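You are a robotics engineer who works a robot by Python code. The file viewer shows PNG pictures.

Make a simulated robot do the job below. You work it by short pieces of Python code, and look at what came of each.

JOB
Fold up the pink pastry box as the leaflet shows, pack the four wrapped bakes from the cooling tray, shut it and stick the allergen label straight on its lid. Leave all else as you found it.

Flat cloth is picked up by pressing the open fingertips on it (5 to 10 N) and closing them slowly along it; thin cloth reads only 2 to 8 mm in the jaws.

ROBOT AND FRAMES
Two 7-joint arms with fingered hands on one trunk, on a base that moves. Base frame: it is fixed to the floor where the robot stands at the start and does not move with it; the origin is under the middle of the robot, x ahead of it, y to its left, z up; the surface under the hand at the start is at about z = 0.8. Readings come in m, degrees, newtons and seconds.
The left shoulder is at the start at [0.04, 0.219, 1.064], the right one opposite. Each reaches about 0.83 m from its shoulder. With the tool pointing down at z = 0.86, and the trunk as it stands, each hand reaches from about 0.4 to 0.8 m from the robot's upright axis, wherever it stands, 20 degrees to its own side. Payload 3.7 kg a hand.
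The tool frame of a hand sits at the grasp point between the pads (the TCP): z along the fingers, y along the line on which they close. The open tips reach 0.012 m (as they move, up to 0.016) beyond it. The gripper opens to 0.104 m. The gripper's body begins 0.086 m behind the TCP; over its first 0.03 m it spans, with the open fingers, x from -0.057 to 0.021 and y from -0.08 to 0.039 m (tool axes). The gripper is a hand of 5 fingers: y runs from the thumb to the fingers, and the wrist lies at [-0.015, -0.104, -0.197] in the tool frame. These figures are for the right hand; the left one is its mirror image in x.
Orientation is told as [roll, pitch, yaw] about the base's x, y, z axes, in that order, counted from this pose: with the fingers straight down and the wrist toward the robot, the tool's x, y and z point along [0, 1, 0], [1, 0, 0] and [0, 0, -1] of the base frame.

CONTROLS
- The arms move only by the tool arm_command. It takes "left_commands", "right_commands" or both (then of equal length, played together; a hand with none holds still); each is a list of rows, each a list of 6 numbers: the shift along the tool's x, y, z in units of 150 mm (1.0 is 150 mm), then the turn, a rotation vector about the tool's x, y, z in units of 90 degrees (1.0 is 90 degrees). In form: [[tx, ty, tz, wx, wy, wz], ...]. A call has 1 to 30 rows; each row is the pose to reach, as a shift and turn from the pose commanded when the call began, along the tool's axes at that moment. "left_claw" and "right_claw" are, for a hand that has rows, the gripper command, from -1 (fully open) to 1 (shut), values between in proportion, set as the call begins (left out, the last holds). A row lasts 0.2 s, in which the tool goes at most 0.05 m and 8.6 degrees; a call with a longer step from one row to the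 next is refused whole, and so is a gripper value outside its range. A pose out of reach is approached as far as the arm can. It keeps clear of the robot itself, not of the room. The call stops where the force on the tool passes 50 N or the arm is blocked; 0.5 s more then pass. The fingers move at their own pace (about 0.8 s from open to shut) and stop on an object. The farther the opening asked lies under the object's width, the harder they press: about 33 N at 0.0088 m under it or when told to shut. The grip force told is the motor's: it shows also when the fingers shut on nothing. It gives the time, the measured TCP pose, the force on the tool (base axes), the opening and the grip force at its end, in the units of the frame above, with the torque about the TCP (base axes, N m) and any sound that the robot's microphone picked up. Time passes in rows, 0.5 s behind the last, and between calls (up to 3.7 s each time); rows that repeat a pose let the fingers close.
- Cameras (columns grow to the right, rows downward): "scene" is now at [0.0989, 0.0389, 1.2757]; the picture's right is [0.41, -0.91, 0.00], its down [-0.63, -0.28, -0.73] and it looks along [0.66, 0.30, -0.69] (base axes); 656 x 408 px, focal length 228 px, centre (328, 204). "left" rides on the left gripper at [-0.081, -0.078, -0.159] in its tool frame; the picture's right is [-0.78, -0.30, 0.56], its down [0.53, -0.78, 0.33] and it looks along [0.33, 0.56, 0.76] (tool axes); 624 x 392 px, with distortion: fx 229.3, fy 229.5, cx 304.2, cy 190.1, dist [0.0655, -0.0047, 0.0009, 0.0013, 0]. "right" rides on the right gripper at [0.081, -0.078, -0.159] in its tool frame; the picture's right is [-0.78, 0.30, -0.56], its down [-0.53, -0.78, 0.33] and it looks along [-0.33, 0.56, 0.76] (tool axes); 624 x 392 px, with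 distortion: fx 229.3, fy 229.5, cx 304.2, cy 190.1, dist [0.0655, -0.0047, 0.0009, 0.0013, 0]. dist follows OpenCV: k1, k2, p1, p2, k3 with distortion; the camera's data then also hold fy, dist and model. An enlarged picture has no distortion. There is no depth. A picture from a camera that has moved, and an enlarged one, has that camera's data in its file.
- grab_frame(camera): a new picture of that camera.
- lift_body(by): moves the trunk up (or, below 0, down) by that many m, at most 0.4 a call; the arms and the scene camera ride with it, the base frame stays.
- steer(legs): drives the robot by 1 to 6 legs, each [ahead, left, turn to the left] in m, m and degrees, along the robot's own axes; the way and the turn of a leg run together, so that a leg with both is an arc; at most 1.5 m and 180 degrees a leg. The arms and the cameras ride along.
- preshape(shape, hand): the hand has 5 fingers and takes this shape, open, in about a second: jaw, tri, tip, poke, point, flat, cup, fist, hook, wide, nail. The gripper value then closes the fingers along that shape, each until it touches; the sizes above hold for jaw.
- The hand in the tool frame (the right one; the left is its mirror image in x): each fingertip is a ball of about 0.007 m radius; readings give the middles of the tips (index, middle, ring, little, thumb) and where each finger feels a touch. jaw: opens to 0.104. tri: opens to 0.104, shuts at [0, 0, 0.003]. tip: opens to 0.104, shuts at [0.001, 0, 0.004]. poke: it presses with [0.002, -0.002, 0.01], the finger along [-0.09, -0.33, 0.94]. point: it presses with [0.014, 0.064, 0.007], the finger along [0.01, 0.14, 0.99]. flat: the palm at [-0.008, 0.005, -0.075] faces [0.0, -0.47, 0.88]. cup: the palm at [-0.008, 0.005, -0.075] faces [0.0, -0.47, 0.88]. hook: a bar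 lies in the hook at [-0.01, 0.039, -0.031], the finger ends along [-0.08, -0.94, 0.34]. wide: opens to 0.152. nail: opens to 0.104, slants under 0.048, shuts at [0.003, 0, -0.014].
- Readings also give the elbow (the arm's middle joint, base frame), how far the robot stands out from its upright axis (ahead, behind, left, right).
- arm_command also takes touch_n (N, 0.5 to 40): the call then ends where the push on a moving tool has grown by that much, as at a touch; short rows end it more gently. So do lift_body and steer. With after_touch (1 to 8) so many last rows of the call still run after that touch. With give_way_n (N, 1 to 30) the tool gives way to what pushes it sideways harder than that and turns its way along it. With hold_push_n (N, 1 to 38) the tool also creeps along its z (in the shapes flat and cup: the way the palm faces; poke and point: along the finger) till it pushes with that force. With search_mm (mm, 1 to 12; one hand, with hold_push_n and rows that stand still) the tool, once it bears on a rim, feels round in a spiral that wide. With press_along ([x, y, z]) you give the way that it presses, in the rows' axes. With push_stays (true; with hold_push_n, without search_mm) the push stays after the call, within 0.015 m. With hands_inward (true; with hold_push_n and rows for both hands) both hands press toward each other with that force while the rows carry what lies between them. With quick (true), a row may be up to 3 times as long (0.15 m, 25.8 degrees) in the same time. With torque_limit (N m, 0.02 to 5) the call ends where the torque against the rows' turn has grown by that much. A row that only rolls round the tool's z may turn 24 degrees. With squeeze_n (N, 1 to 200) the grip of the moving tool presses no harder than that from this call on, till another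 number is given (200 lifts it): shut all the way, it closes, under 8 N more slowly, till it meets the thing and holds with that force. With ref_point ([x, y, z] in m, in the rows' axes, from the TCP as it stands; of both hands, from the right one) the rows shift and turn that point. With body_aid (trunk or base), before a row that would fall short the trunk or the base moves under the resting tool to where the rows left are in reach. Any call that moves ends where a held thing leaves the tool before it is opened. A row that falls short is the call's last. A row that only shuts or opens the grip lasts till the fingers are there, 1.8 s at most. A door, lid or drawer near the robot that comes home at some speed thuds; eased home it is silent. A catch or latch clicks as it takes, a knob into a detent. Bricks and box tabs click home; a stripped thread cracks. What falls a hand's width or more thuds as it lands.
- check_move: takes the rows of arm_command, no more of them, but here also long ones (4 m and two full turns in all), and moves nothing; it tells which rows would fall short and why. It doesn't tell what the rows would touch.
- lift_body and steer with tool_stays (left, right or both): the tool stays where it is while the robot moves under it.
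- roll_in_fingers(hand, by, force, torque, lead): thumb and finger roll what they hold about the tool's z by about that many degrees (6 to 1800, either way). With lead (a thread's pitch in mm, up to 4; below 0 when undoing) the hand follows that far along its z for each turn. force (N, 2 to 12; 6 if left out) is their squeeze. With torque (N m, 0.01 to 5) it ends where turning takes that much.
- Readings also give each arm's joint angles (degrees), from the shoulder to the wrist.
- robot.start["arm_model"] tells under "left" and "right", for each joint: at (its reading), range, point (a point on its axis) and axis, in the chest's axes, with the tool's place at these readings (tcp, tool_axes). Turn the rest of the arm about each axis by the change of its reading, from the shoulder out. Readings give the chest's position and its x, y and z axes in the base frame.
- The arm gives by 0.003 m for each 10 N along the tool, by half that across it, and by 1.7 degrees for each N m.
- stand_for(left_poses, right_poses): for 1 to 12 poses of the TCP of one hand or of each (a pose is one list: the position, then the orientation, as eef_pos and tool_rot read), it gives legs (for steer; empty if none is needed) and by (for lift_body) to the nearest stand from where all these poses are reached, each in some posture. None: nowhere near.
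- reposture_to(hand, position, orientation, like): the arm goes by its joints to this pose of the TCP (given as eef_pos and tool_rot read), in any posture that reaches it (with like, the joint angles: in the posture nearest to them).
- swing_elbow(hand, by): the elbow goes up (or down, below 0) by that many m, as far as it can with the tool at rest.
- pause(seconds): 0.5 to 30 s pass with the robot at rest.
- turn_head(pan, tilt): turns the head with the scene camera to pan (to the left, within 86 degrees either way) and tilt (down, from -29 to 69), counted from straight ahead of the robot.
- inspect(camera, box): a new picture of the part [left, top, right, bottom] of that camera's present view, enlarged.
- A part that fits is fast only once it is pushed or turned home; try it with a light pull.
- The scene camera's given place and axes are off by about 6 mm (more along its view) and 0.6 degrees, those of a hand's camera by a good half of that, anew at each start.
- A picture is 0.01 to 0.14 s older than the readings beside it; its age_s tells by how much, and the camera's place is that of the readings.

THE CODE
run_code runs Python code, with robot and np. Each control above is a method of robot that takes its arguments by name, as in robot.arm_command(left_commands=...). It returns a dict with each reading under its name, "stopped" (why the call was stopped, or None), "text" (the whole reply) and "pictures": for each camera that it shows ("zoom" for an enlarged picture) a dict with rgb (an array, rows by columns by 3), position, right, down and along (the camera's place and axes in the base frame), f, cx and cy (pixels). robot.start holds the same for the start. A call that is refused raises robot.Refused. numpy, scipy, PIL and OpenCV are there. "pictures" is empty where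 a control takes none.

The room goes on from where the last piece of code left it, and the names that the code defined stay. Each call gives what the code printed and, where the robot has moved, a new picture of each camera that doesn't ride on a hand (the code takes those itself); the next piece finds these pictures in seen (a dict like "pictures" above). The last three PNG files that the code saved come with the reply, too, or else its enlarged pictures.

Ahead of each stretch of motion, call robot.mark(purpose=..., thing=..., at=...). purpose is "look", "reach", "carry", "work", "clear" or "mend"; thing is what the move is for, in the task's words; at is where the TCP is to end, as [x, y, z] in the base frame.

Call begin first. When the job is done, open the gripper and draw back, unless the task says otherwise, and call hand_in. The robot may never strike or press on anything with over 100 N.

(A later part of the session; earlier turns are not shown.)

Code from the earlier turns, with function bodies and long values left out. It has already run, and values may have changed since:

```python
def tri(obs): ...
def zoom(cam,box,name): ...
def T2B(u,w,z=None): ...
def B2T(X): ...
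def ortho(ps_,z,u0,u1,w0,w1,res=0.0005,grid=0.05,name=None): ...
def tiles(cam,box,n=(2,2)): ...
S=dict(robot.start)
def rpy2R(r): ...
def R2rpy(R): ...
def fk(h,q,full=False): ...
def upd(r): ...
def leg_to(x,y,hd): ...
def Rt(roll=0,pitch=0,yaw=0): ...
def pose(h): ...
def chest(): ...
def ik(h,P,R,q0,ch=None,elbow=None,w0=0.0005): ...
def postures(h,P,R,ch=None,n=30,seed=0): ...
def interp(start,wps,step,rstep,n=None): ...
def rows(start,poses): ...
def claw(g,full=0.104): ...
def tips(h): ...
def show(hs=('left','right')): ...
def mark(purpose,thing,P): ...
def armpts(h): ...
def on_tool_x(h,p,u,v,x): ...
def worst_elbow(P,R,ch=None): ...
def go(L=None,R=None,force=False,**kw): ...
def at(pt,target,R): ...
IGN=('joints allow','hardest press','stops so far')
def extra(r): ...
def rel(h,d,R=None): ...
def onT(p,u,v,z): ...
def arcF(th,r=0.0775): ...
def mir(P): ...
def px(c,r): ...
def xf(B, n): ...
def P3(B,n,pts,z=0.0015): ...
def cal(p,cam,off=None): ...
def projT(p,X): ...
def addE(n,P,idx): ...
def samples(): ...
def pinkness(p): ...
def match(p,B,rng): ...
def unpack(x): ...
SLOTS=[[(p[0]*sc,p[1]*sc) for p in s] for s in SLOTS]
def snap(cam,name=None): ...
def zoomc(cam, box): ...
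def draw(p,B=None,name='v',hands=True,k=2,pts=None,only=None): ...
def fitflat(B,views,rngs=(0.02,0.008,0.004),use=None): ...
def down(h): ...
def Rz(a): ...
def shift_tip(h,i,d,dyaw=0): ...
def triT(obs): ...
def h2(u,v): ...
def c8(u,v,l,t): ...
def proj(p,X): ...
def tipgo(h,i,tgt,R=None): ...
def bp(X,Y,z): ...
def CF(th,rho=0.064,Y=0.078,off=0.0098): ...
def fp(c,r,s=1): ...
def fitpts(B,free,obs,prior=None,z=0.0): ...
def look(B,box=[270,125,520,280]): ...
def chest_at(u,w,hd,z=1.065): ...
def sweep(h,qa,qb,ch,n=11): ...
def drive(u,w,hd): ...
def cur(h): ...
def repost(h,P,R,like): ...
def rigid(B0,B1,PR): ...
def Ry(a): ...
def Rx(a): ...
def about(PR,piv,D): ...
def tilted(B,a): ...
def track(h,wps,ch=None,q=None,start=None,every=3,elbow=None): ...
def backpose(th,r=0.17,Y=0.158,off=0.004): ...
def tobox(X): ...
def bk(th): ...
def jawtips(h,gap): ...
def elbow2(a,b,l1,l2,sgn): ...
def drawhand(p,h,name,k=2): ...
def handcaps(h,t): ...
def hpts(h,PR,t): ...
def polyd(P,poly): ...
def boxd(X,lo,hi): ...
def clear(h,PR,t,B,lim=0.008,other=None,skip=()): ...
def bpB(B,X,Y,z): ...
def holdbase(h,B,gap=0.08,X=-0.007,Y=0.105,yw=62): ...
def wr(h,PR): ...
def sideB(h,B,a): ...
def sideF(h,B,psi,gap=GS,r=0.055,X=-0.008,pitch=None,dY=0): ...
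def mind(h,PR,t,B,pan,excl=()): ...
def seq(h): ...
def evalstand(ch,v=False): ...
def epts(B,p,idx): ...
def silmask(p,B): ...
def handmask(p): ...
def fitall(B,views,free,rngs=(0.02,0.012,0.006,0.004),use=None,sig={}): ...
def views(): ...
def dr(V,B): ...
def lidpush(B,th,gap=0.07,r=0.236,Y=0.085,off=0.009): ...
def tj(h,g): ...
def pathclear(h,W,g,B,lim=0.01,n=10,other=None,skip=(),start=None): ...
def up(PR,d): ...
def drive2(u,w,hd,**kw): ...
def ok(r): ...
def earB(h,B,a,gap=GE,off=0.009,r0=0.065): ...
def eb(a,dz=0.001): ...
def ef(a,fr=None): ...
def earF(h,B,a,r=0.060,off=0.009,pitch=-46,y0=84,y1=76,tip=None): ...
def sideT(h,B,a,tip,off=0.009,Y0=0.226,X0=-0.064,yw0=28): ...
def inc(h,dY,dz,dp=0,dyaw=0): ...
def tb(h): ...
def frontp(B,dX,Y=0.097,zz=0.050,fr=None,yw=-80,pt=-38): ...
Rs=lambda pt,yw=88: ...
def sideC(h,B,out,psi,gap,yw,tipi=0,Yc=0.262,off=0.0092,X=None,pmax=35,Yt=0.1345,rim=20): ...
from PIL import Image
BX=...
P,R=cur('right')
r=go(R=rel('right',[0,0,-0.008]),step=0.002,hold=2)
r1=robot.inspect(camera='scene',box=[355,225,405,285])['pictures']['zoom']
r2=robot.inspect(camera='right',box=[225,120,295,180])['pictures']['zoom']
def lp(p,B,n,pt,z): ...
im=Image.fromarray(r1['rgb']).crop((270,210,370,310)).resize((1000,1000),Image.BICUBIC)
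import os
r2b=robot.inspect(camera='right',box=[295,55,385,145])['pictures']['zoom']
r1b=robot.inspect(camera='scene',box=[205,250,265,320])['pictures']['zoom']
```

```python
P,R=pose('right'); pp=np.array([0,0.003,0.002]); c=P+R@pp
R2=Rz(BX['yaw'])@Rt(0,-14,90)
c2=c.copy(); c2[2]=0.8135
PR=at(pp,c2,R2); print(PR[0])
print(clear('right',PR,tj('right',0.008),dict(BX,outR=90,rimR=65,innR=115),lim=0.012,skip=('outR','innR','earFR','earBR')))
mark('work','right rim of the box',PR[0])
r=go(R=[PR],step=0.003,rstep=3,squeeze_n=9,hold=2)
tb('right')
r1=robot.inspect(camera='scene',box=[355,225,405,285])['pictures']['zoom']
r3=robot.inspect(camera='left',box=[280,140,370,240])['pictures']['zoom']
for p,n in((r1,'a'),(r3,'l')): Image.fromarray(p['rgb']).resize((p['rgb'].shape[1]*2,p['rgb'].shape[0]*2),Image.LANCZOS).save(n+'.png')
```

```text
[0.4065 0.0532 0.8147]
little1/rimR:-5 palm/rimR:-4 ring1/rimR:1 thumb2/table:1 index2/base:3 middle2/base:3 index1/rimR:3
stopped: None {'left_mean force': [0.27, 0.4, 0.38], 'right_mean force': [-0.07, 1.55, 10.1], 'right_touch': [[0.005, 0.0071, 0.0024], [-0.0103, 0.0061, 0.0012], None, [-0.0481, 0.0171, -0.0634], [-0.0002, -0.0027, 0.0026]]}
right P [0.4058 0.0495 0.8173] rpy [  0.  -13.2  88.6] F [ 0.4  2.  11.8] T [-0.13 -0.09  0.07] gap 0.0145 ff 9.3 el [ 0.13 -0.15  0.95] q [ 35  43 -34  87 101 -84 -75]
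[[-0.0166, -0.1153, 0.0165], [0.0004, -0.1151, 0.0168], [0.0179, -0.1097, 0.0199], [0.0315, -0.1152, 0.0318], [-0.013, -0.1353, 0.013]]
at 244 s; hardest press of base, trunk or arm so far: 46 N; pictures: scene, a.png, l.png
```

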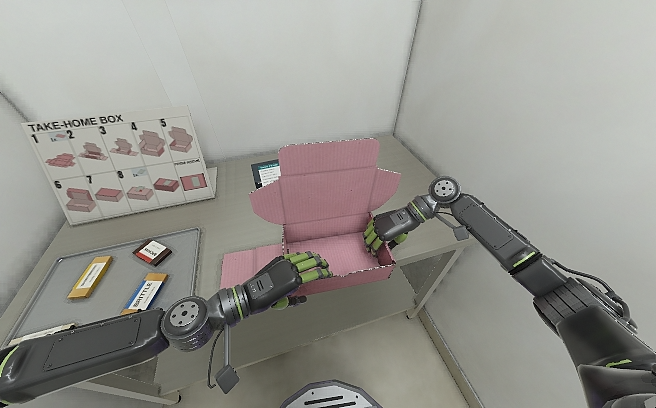

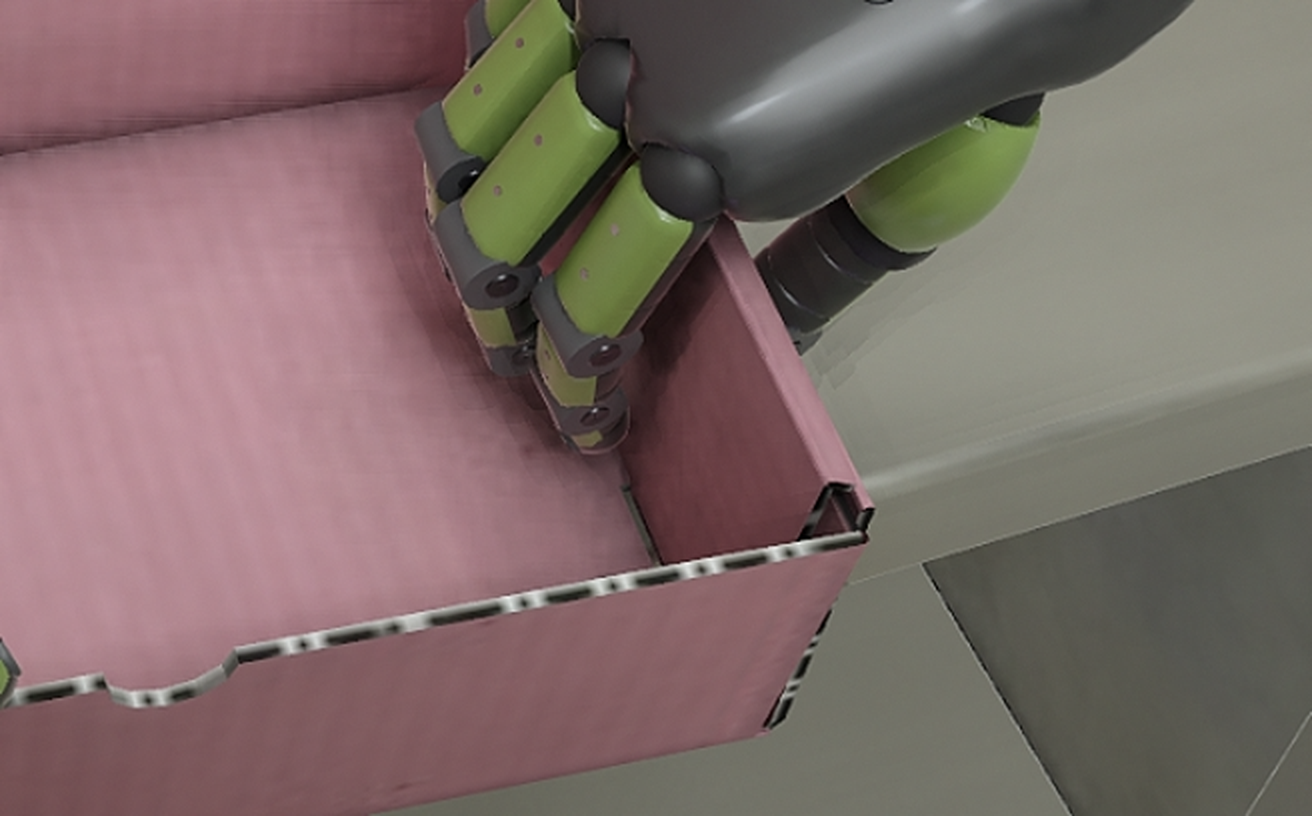

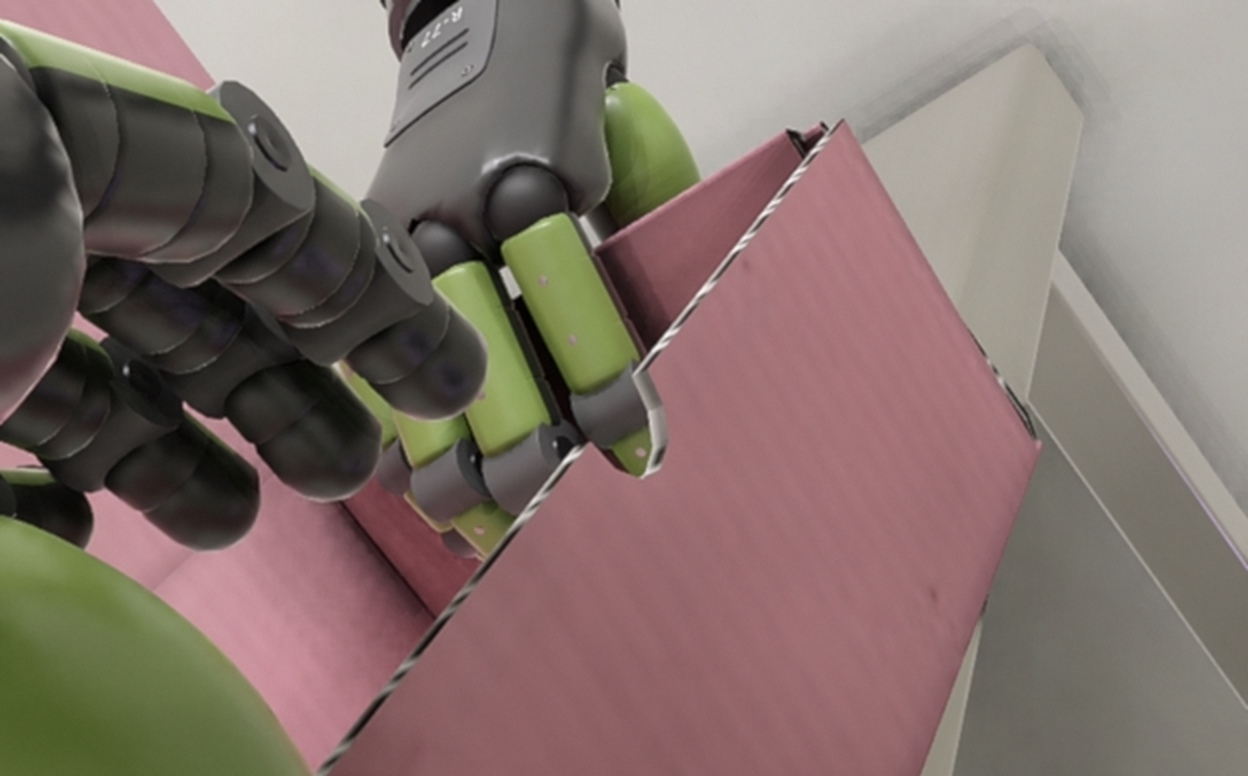

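```python
r=go(R=rel('right',[0,0,0]),hold=4,hold_push_n=30,press_along=down('right'))
tb('right')
r1=robot.inspect(camera='scene',box=[355,225,405,285])['pictures']['zoom']
r2=robot.inspect(camera='right',box=[215,100,315,200])['pictures']['zoom']
r3=robot.inspect(camera='left',box=[280,140,370,240])['pictures']['zoom']
for p,n in((r1,'a'),(r2,'r'),(r3,'l')): Image.fromarray(p['rgb']).resize((p['rgb'].shape[1]*2,p['rgb'].shape[0]*2),Image.LANCZOS).save(n+'.png')
```

```text
stopped: None {'left_mean force': [-0.27, -0.06, -0.14], 'right_mean force': [0.39, -1.18, 21.23], 'right_touch': [[0.0074, 0.0112, 0.0066], [-0.0089, 0.0094, 0.0076], None, [-0.0483, 0.0157, -0.0671], [0.003, -0.0066, 0.0072]]}
right P [0.405  0.0486 0.812 ] rpy [ -0.2 -13.7  88.8] F [-0.3 -3.6 29.1] T [-0.23 -0.06  0.16] gap 0.0131 ff 9.2 el [ 0.13 -0.15  0.95] q [ 35  43 -34  86 101 -84 -76]
[[-0.0179, -0.1144, 0.0096], [-0.0008, -0.115, 0.0109], [0.0159, -0.1113, 0.0149], [0.0305, -0.1155, 0.0262], [-0.0131, -0.135, 0.0076]]
at 245 s; hardest press of base, trunk or arm so far: 46 N; pictures: scene, a.png, r.png, l.png
```

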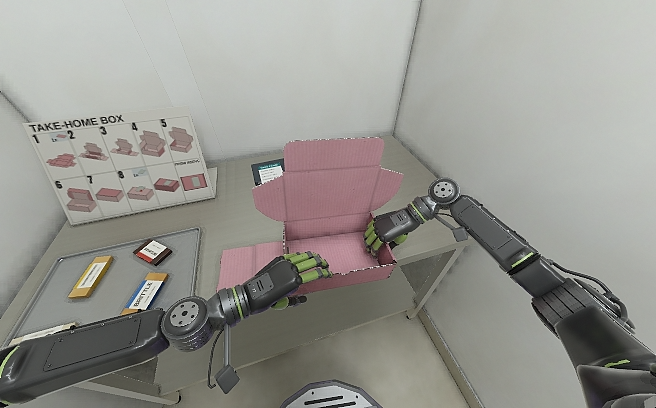

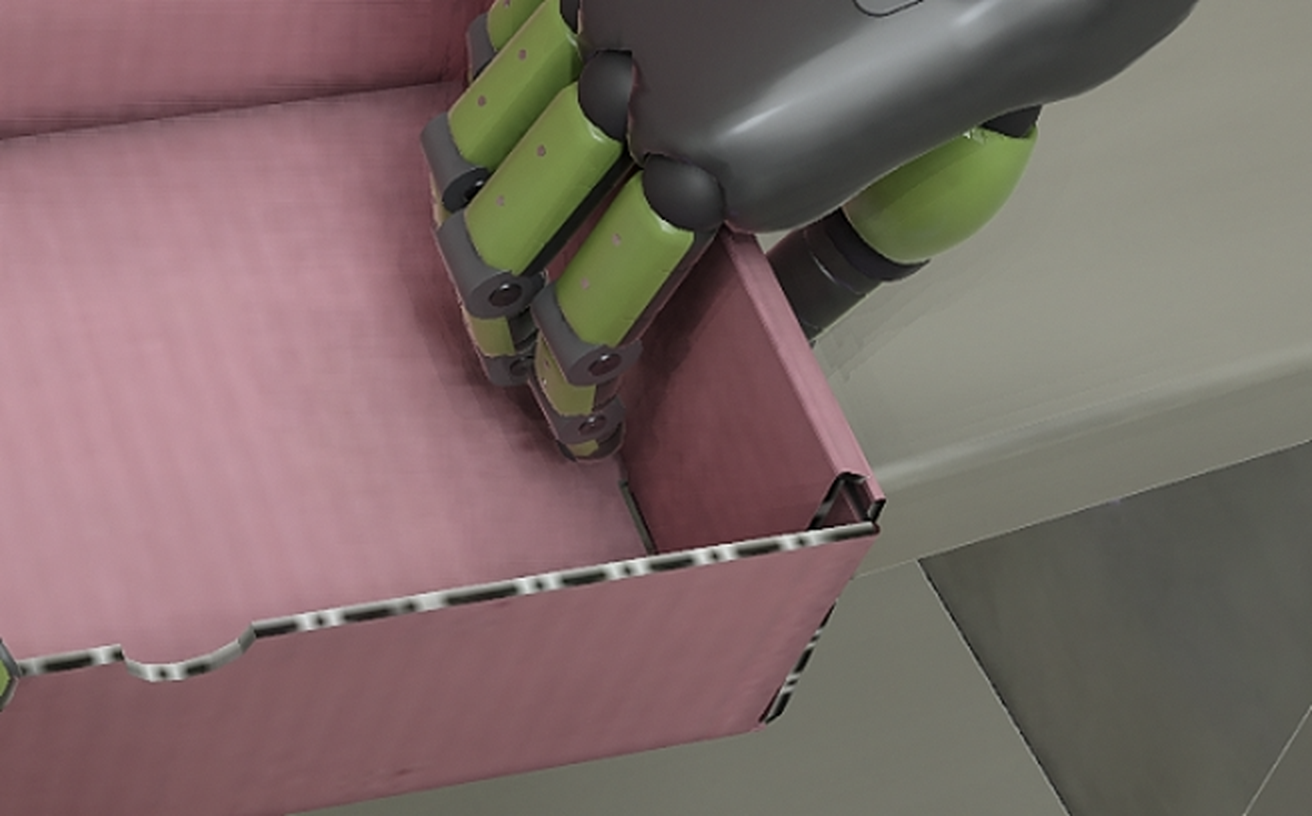

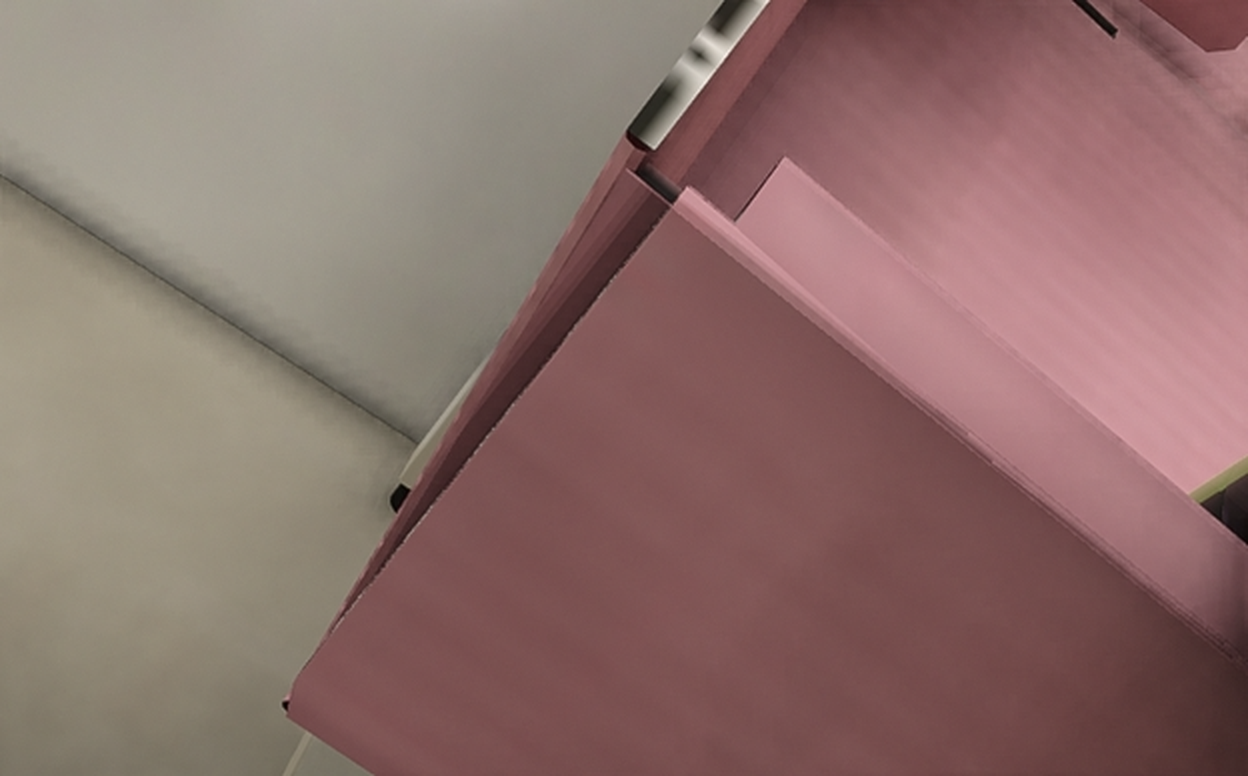

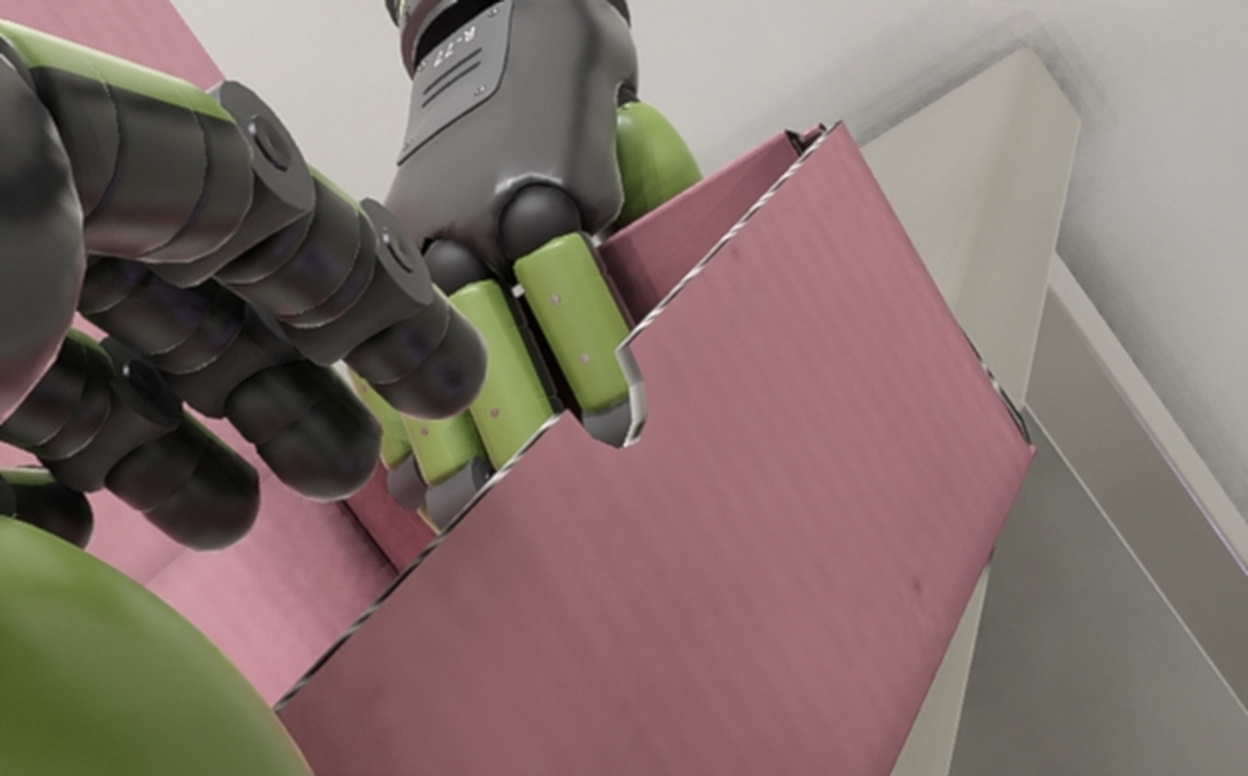

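```python
print(IGN)
V=views()
B1=dict(BX,yaw=-7,w=BX['w']-0.004,outR=90,rimR=58,innR=122)
B1=fitall(B1,V,['u','w','z','yaw','roll','pitch','front','back','lid','flapL'] if False else ['u','w','yaw','roll','front','back','lid','flapL','outL'],use=['base','front','back','lid','flapL','flapR','innL','outL'])
dr(V,B1)
```

```text
('joints allow', 'hardest press', 'stops so far')
{'u': 0.4314, 'w': 0.1723, 'yaw': -4.2, 'roll': 5.5, 'front': 82.4, 'back': 85.5, 'lid': -3.2, 'flapL': 21.4, 'outL': 0.4} res 0.7 mm {'base': 51, 'front': 77, 'back': 10, 'flapL': 25, 'outL': 12, 'innL': 22, 'flapR': 15}
at 245 s; hardest press of base, trunk or arm so far: 46 N; pictures: a.png, l.png, r.png
```

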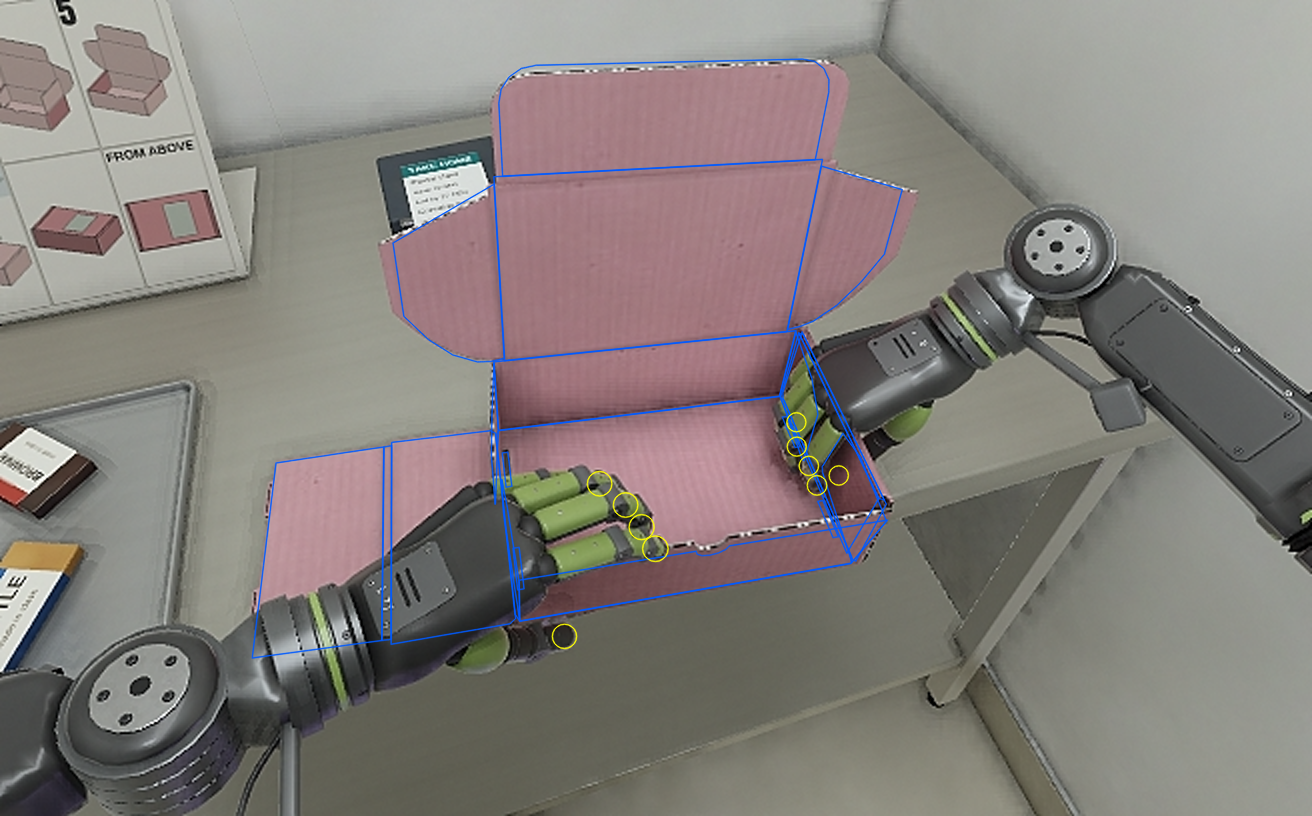

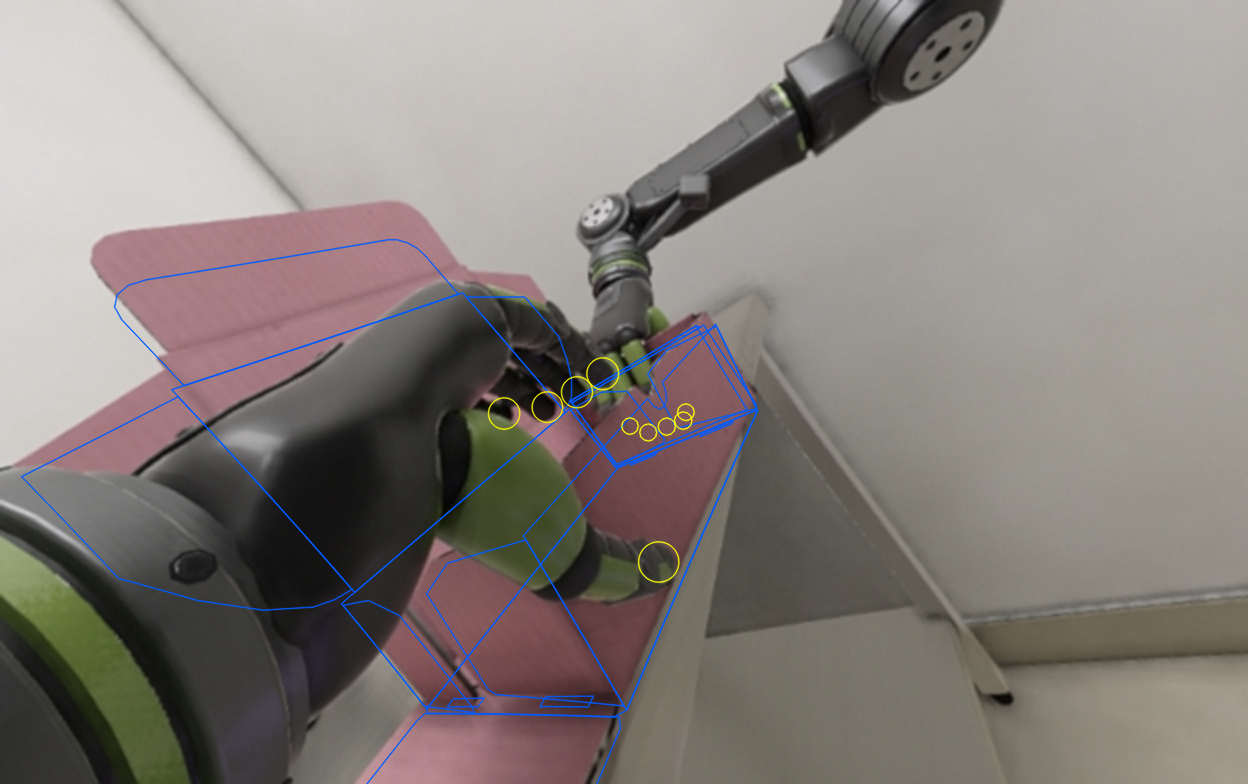

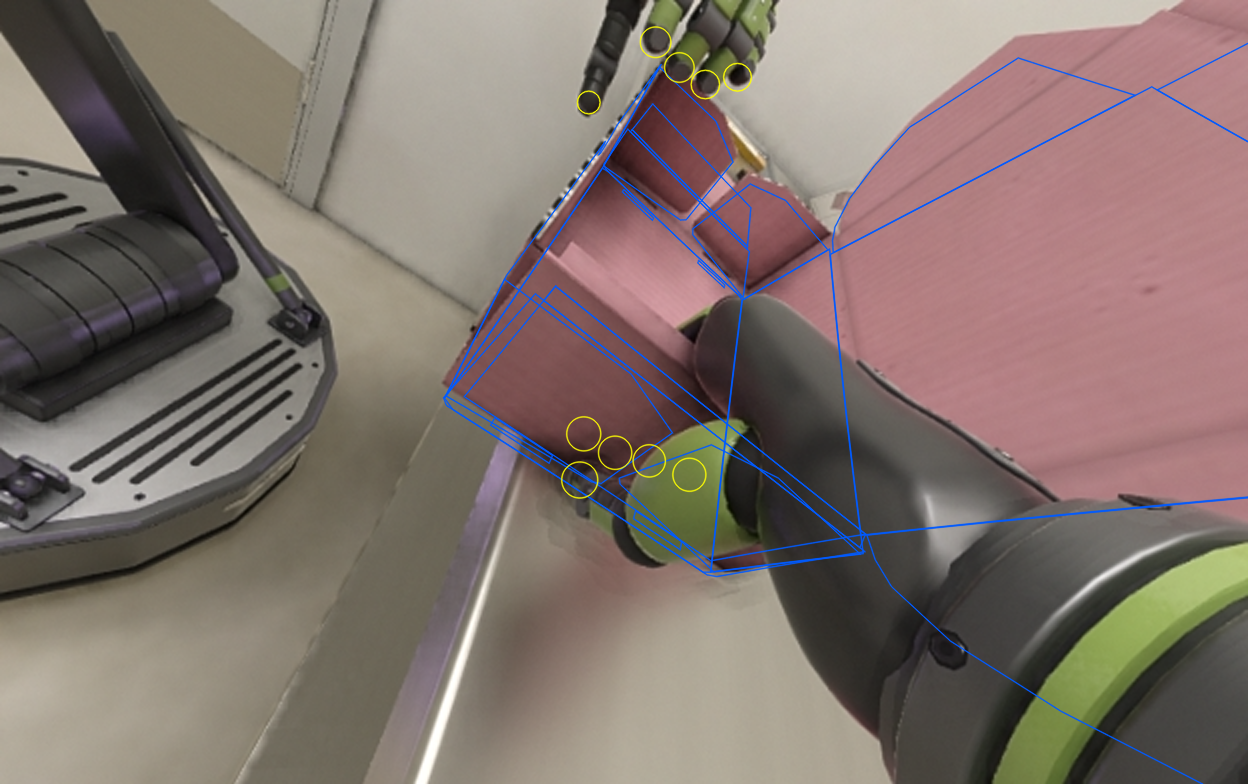

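```python
B1=dict(BX,yaw=-5,u=0.428,w=0.172,z=0.8015+0.0108,roll=5,outR=90,rimR=58,innR=122)
B1=fitall(B1,V,['u','w','z','yaw','roll','front','back','lid','flapL','outL'],use=['base','front','back','lid','flapL','flapR','innL','outL','outR'])
t=np.array(S['right_fingertips']); print(t)
for c in handcaps('right',t): print(c[0],np.round(c[1],3),np.round(c[2],3),c[3])
dr(V,B1)
```

```text
{'u': 0.4249, 'w': 0.1724, 'z': 0.8125, 'yaw': -4.4, 'roll': 4.7, 'front': 87.3, 'back': 85.4, 'lid': 4.3, 'flapL': 9.2, 'outL': -0.2} res 0.4 mm {'base': 68, 'front': 100, 'back': 9, 'lid': 2, 'flapL': 50, 'outL': 24, 'innL': 23, 'flapR': 25, 'outR': 35}
[[ 0.0059  0.0131  0.0041]
 [-0.0112  0.0128  0.0027]
 [-0.0279  0.0172 -0.0002]
 [-0.0425  0.0157 -0.0122]
 [ 0.0012 -0.0074  0.0012]]
index1 [ 0.012  0.034 -0.074] [ 0.009  0.046 -0.025] 0.0095
index2 [ 0.009  0.046 -0.025] [0.006 0.013 0.004] 0.0075
middle1 [-0.009  0.036 -0.074] [-0.01   0.047 -0.025] 0.0095
middle2 [-0.01   0.047 -0.025] [-0.011  0.013  0.003] 0.0075
ring1 [-0.028  0.031 -0.076] [-0.028  0.05  -0.03 ] 0.0095
ring2 [-0.028  0.05  -0.03 ] [-0.028  0.017 -0.   ] 0.0075
little1 [-0.046  0.024 -0.08 ] [-0.044  0.038 -0.04 ] 0.0095
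little2 [-0.044  0.038 -0.04 ] [-0.042  0.016 -0.012] 0.0075
thenar [ 0.004 -0.03  -0.095] [ 0.002 -0.032 -0.052] 0.015
thumb1 [ 0.002 -0.032 -0.052] [ 0.002 -0.026 -0.019] 0.01
thumb2 [ 0.002 -0.026 -0.019] [ 0.001 -0.007  0.001] 0.0075
palm [ 0.005  0.025 -0.08 ] [-0.001 -0.042 -0.118] 0.017
palm [-0.018  0.025 -0.08 ] [-0.015 -0.042 -0.118] 0.017
palm [-0.04   0.025 -0.08 ] [-0.028 -0.042 -0.118] 0.017
cuff [-0.015 -0.062 -0.143] [-0.015 -0.104 -0.197] 0.039
cam [ 0.088 -0.089 -0.166] [ 0.088 -0.089 -0.166] 0.024
rod [ 0.081 -0.09  -0.17 ] [ 0.    -0.08  -0.165] 0.008
at 245 s; hardest press of base, trunk or arm so far: 46 N; pictures: a.png, l.png, r.png
```

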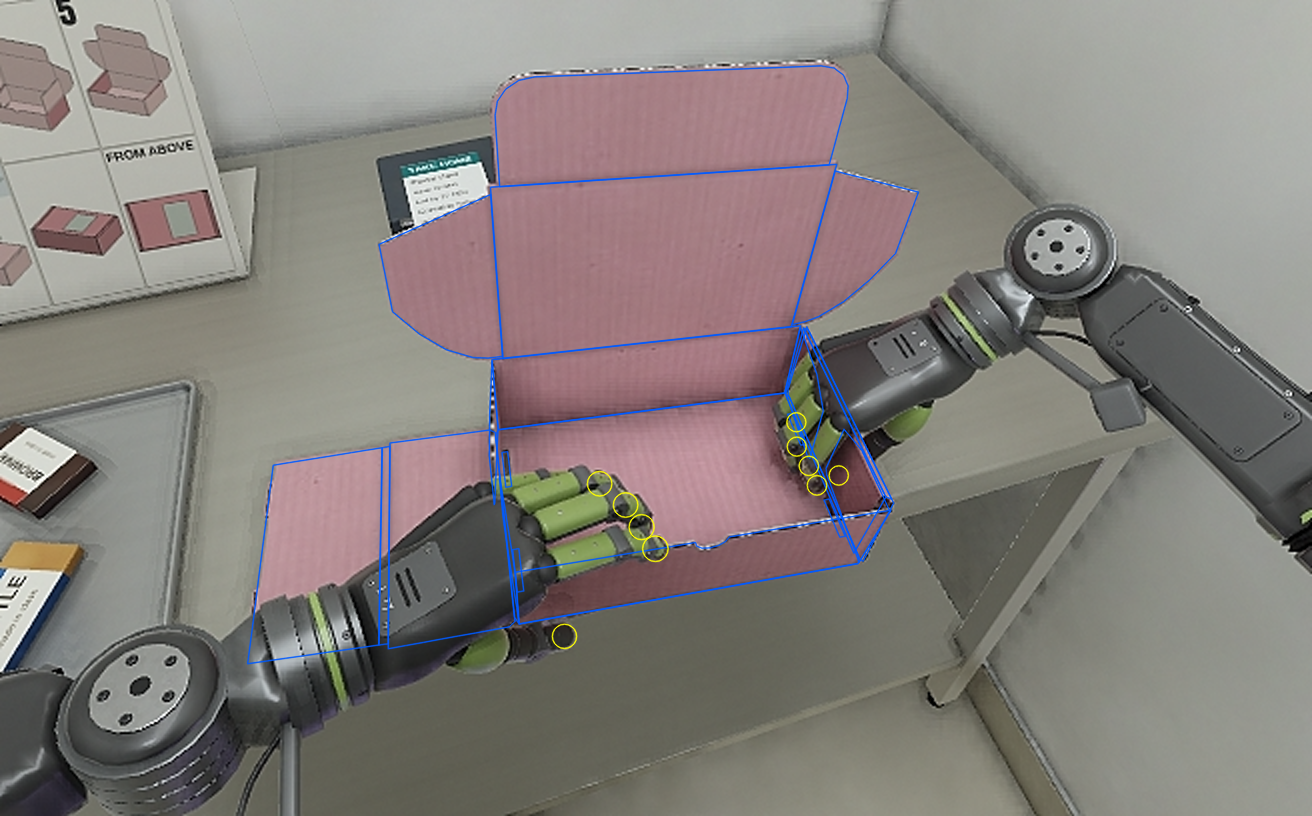

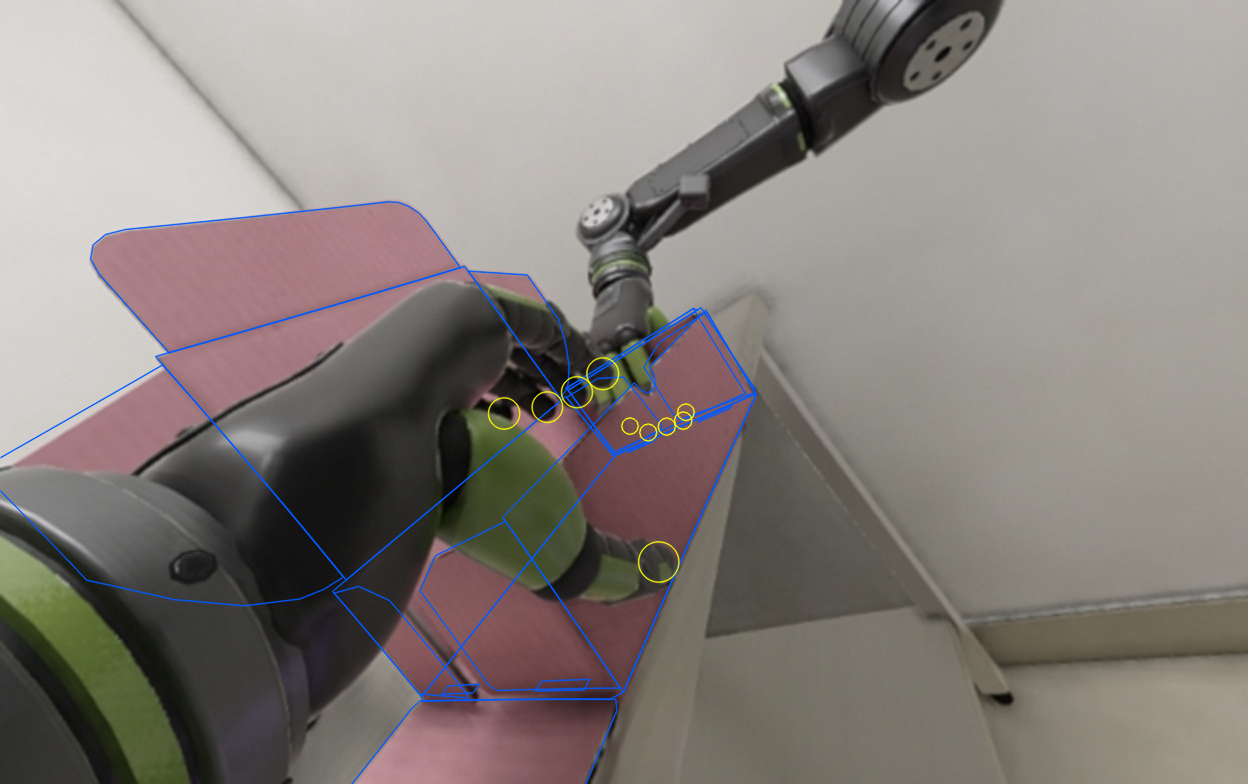

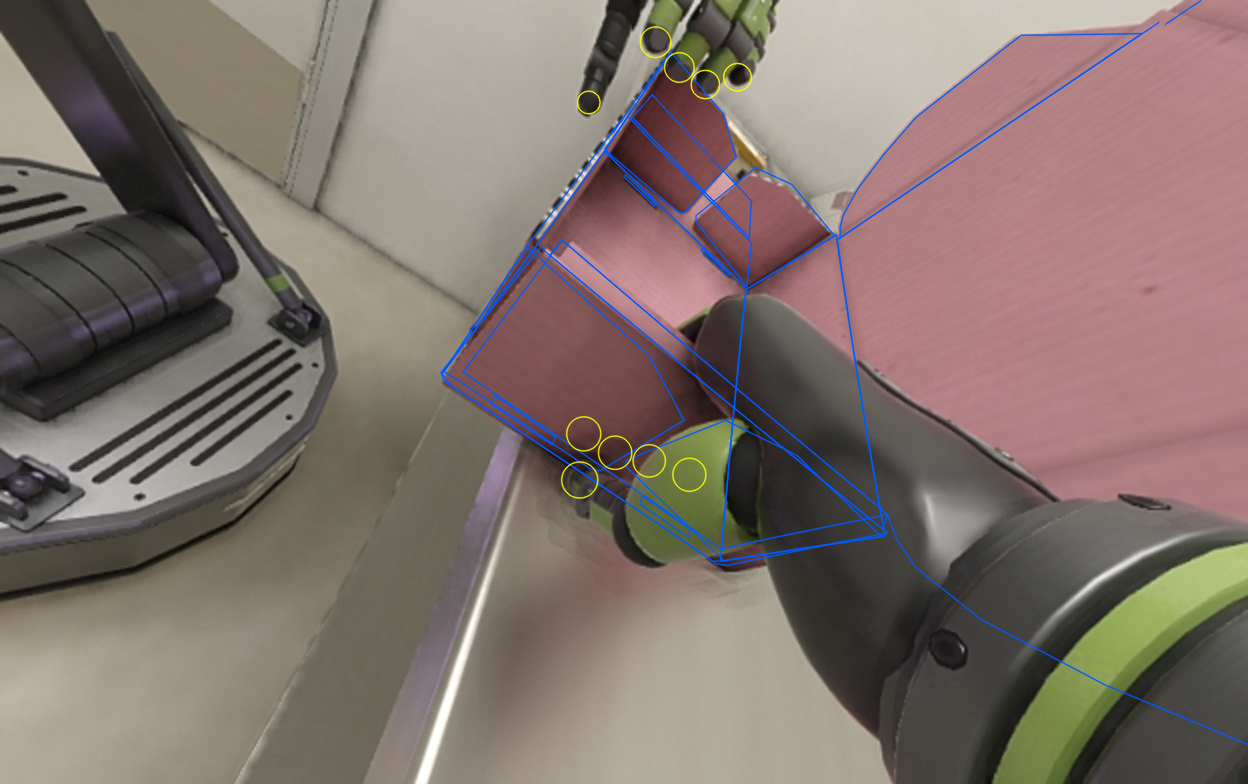

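```python
print(cur('right')[0],pose('right')[0])
P,R=cur('right'); pp=np.array([0,0.003,0.003]); c=P+R@pp
PR=at(pp,c,Rt(0,-3,88.5))
mark('mend','right rim of the box',PR[0])
r=go(R=[PR],rstep=2.5,squeeze_n=6,hold=1,hold_push_n=12,press_along=down('right'))
V=views()
B1=dict(B1,z=0.8015,roll=0,w=0.173,yaw=-3.5)
B1=fitall(B1,V,['u','w','z','yaw','roll','front','back','lid','flapL'],use=['base','front','back','lid','flapL','flapR','innL','outL','outR'])
r1=robot.inspect(camera='scene',box=[355,225,405,285])['pictures']['zoom']
r2=robot.inspect(camera='right',box=[215,100,395,260])['pictures']['zoom']
r3=robot.inspect(camera='left',box=[280,140,370,240])['pictures']['zoom']
for p,n in((r1,'a'),(r2,'r'),(r3,'l')): Image.fromarray(p['rgb']).resize((p['rgb'].shape[1]*2,p['rgb'].shape[0]*2),Image.LANCZOS).save(n+'.png')
```

```text
[0.4051 0.0502 0.8034] [0.405  0.0486 0.812 ]
stopped: None {'right_touch': [[0.0089, 0.0119, 0.0104], [-0.0095, 0.0093, 0.0091], None, None, [0.0003, -0.0039, 0.0011]]}
right P [0.4068 0.0508 0.8131] rpy [ 0.6 -3.1 88.3] F [ 2.   1.1 12.4] T [ 0.17  0.04 -0.08] gap 0.0162 ff 6.6 el [ 0.14 -0.15  0.96] q [ 39  43 -39  92  92 -85 -66]
{'u': 0.4244, 'w': 0.1733, 'z': 0.8043, 'yaw': -4.1, 'roll': 1.0, 'front': 89.7, 'back': 85.5, 'lid': 4.0, 'flapL': 9.4} res 0.5 mm {'base': 81, 'front': 107, 'back': 8, 'lid': 1, 'flapL': 38, 'outL': 21, 'innL': 19, 'flapR': 25, 'outR': 34}
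at 247 s; hardest press of base, trunk or arm so far: 46 N; pictures: scene, a.png, r.png, l.png
```

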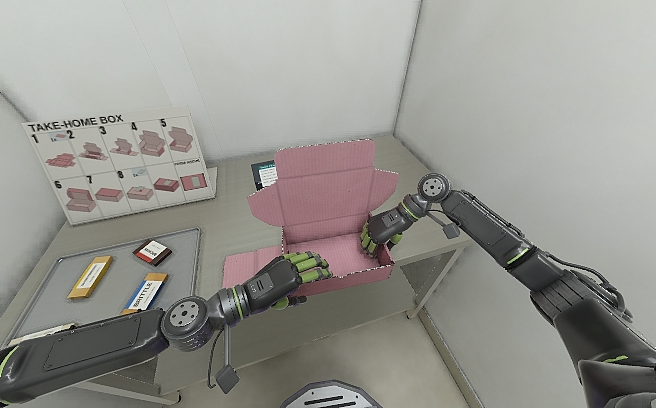

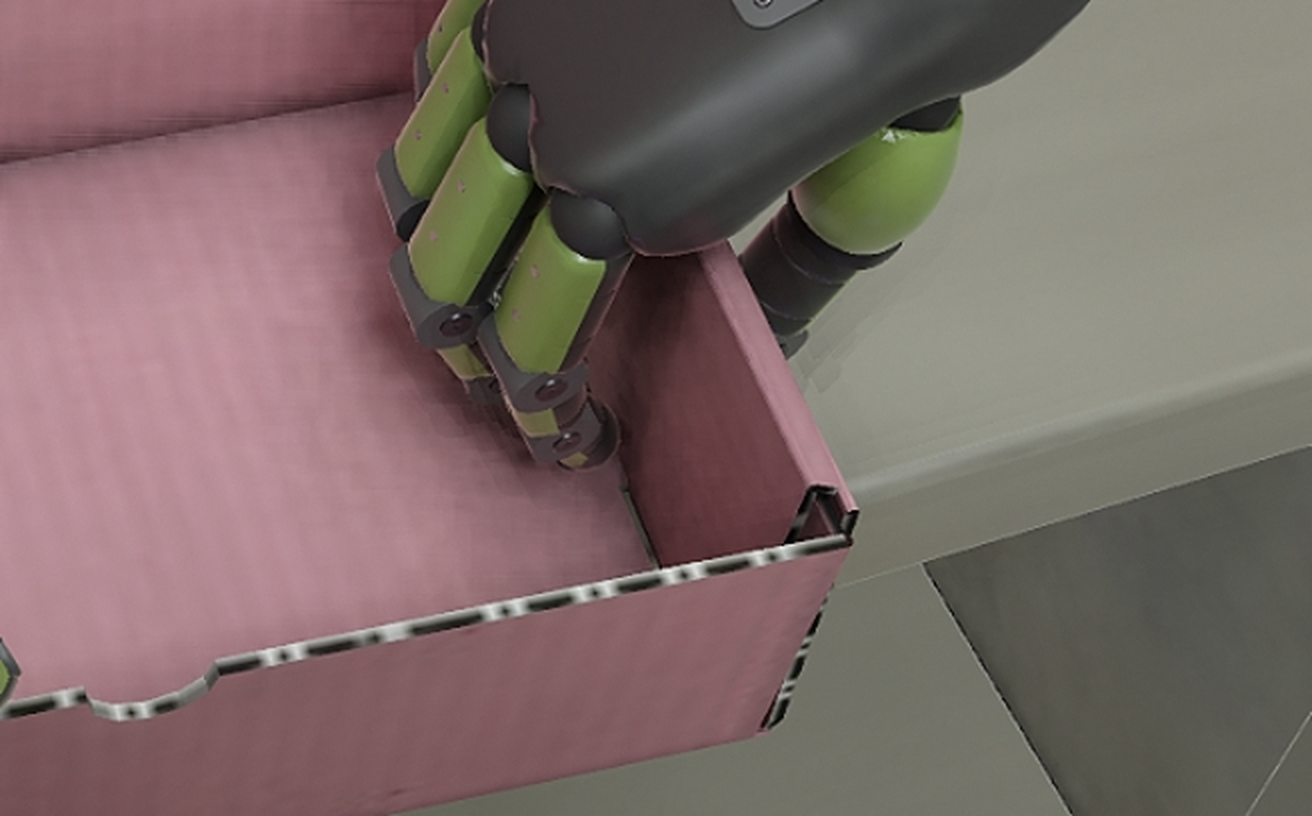

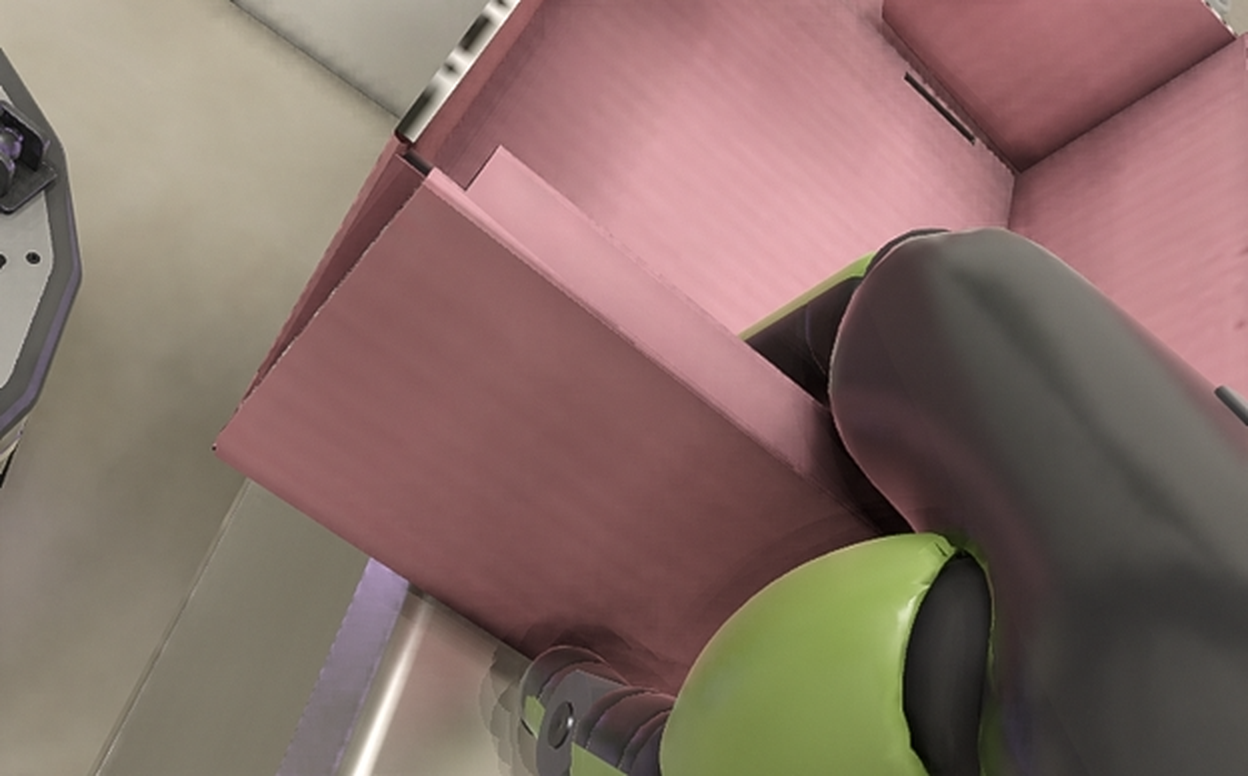

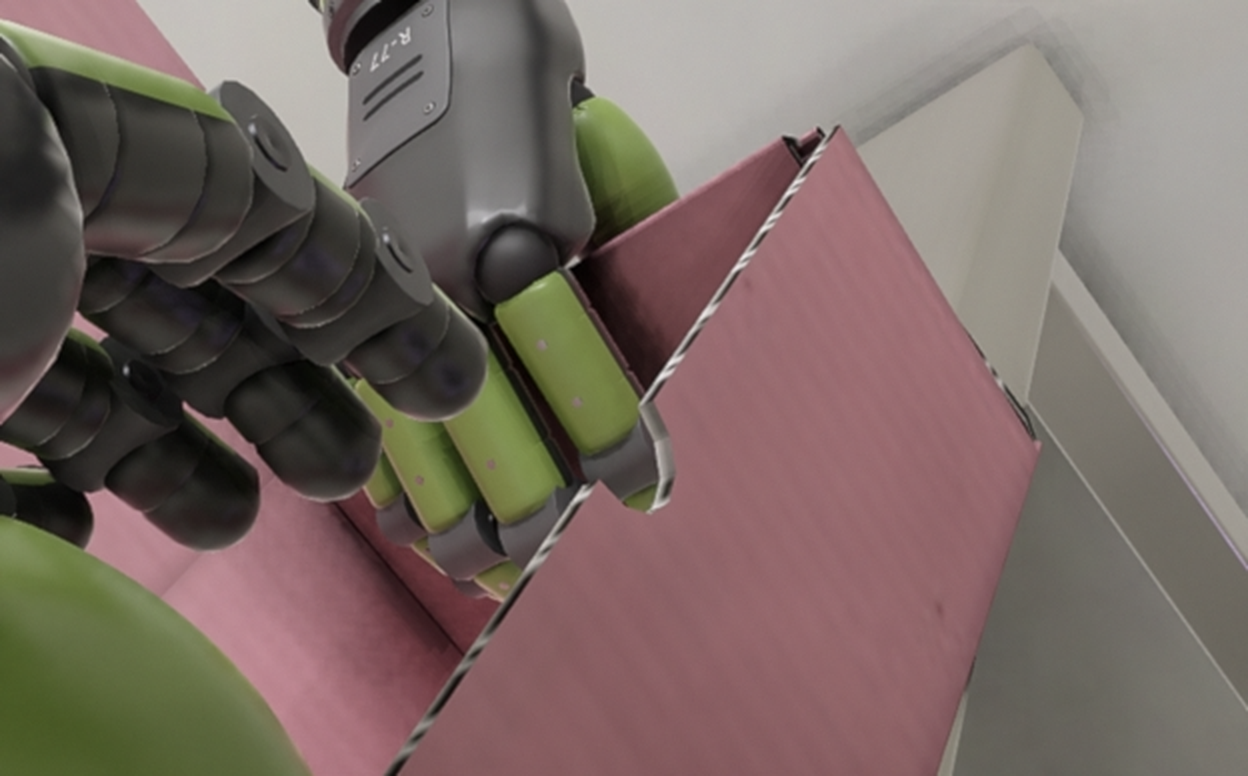

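```python
BX=dict(B1,z=0.8015,roll=0)
P,R=cur('right'); A=lambda a: Rz(BX['yaw'])@Ry(a)@Rz(-BX['yaw'])
pp=np.array([-0.011,0.003,0.003]); pa=np.array([-0.042,0.006,-0.074])
W1=at(pp,P+R@pp+[0,0,-0.001],A(3)@R); c=W1[0]+W1[1]@pa
W=[W1]+[at(pa,c,A(a)@R) for a in (7,11,15)]
for w in W: print(np.round(w[0],4),np.round(R2rpy(w[1]),1),clear('right',w,tj('right',0.008),BX,lim=0.012,skip=('outR','innR','earFR','earBR','base','table')))
go(R=W,check=True)
```

```text
[0.4066 0.0507 0.809 ] [ 3.6 -3.2 88.1] palm/rimR:-8 little1/rimR:6 ring1/rimR:12
[0.4018 0.051  0.8124] [ 7.6 -3.4 87.9] palm/rimR:-8 little1/rimR:6 ring1/rimR:12
[0.3972 0.0514 0.8161] [11.6 -3.5 87.7] palm/rimR:-8 little1/rimR:6
[0.3928 0.0517 0.8202] [15.6 -3.6 87.4] palm/rimR:-8 little1/rimR:6
2 every row is in reach
right fingertips at the last pose, as now bent (base frame): [[0.349, 0.176, 0.816], [0.365, 0.18, 0.811], [0.381, 0.188, 0.81], [0.397, 0.192, 0.817], [0.36, 0.157, 0.815]]
at 247 s; hardest press of base, trunk or arm so far: 46 N; pictures: scene
```

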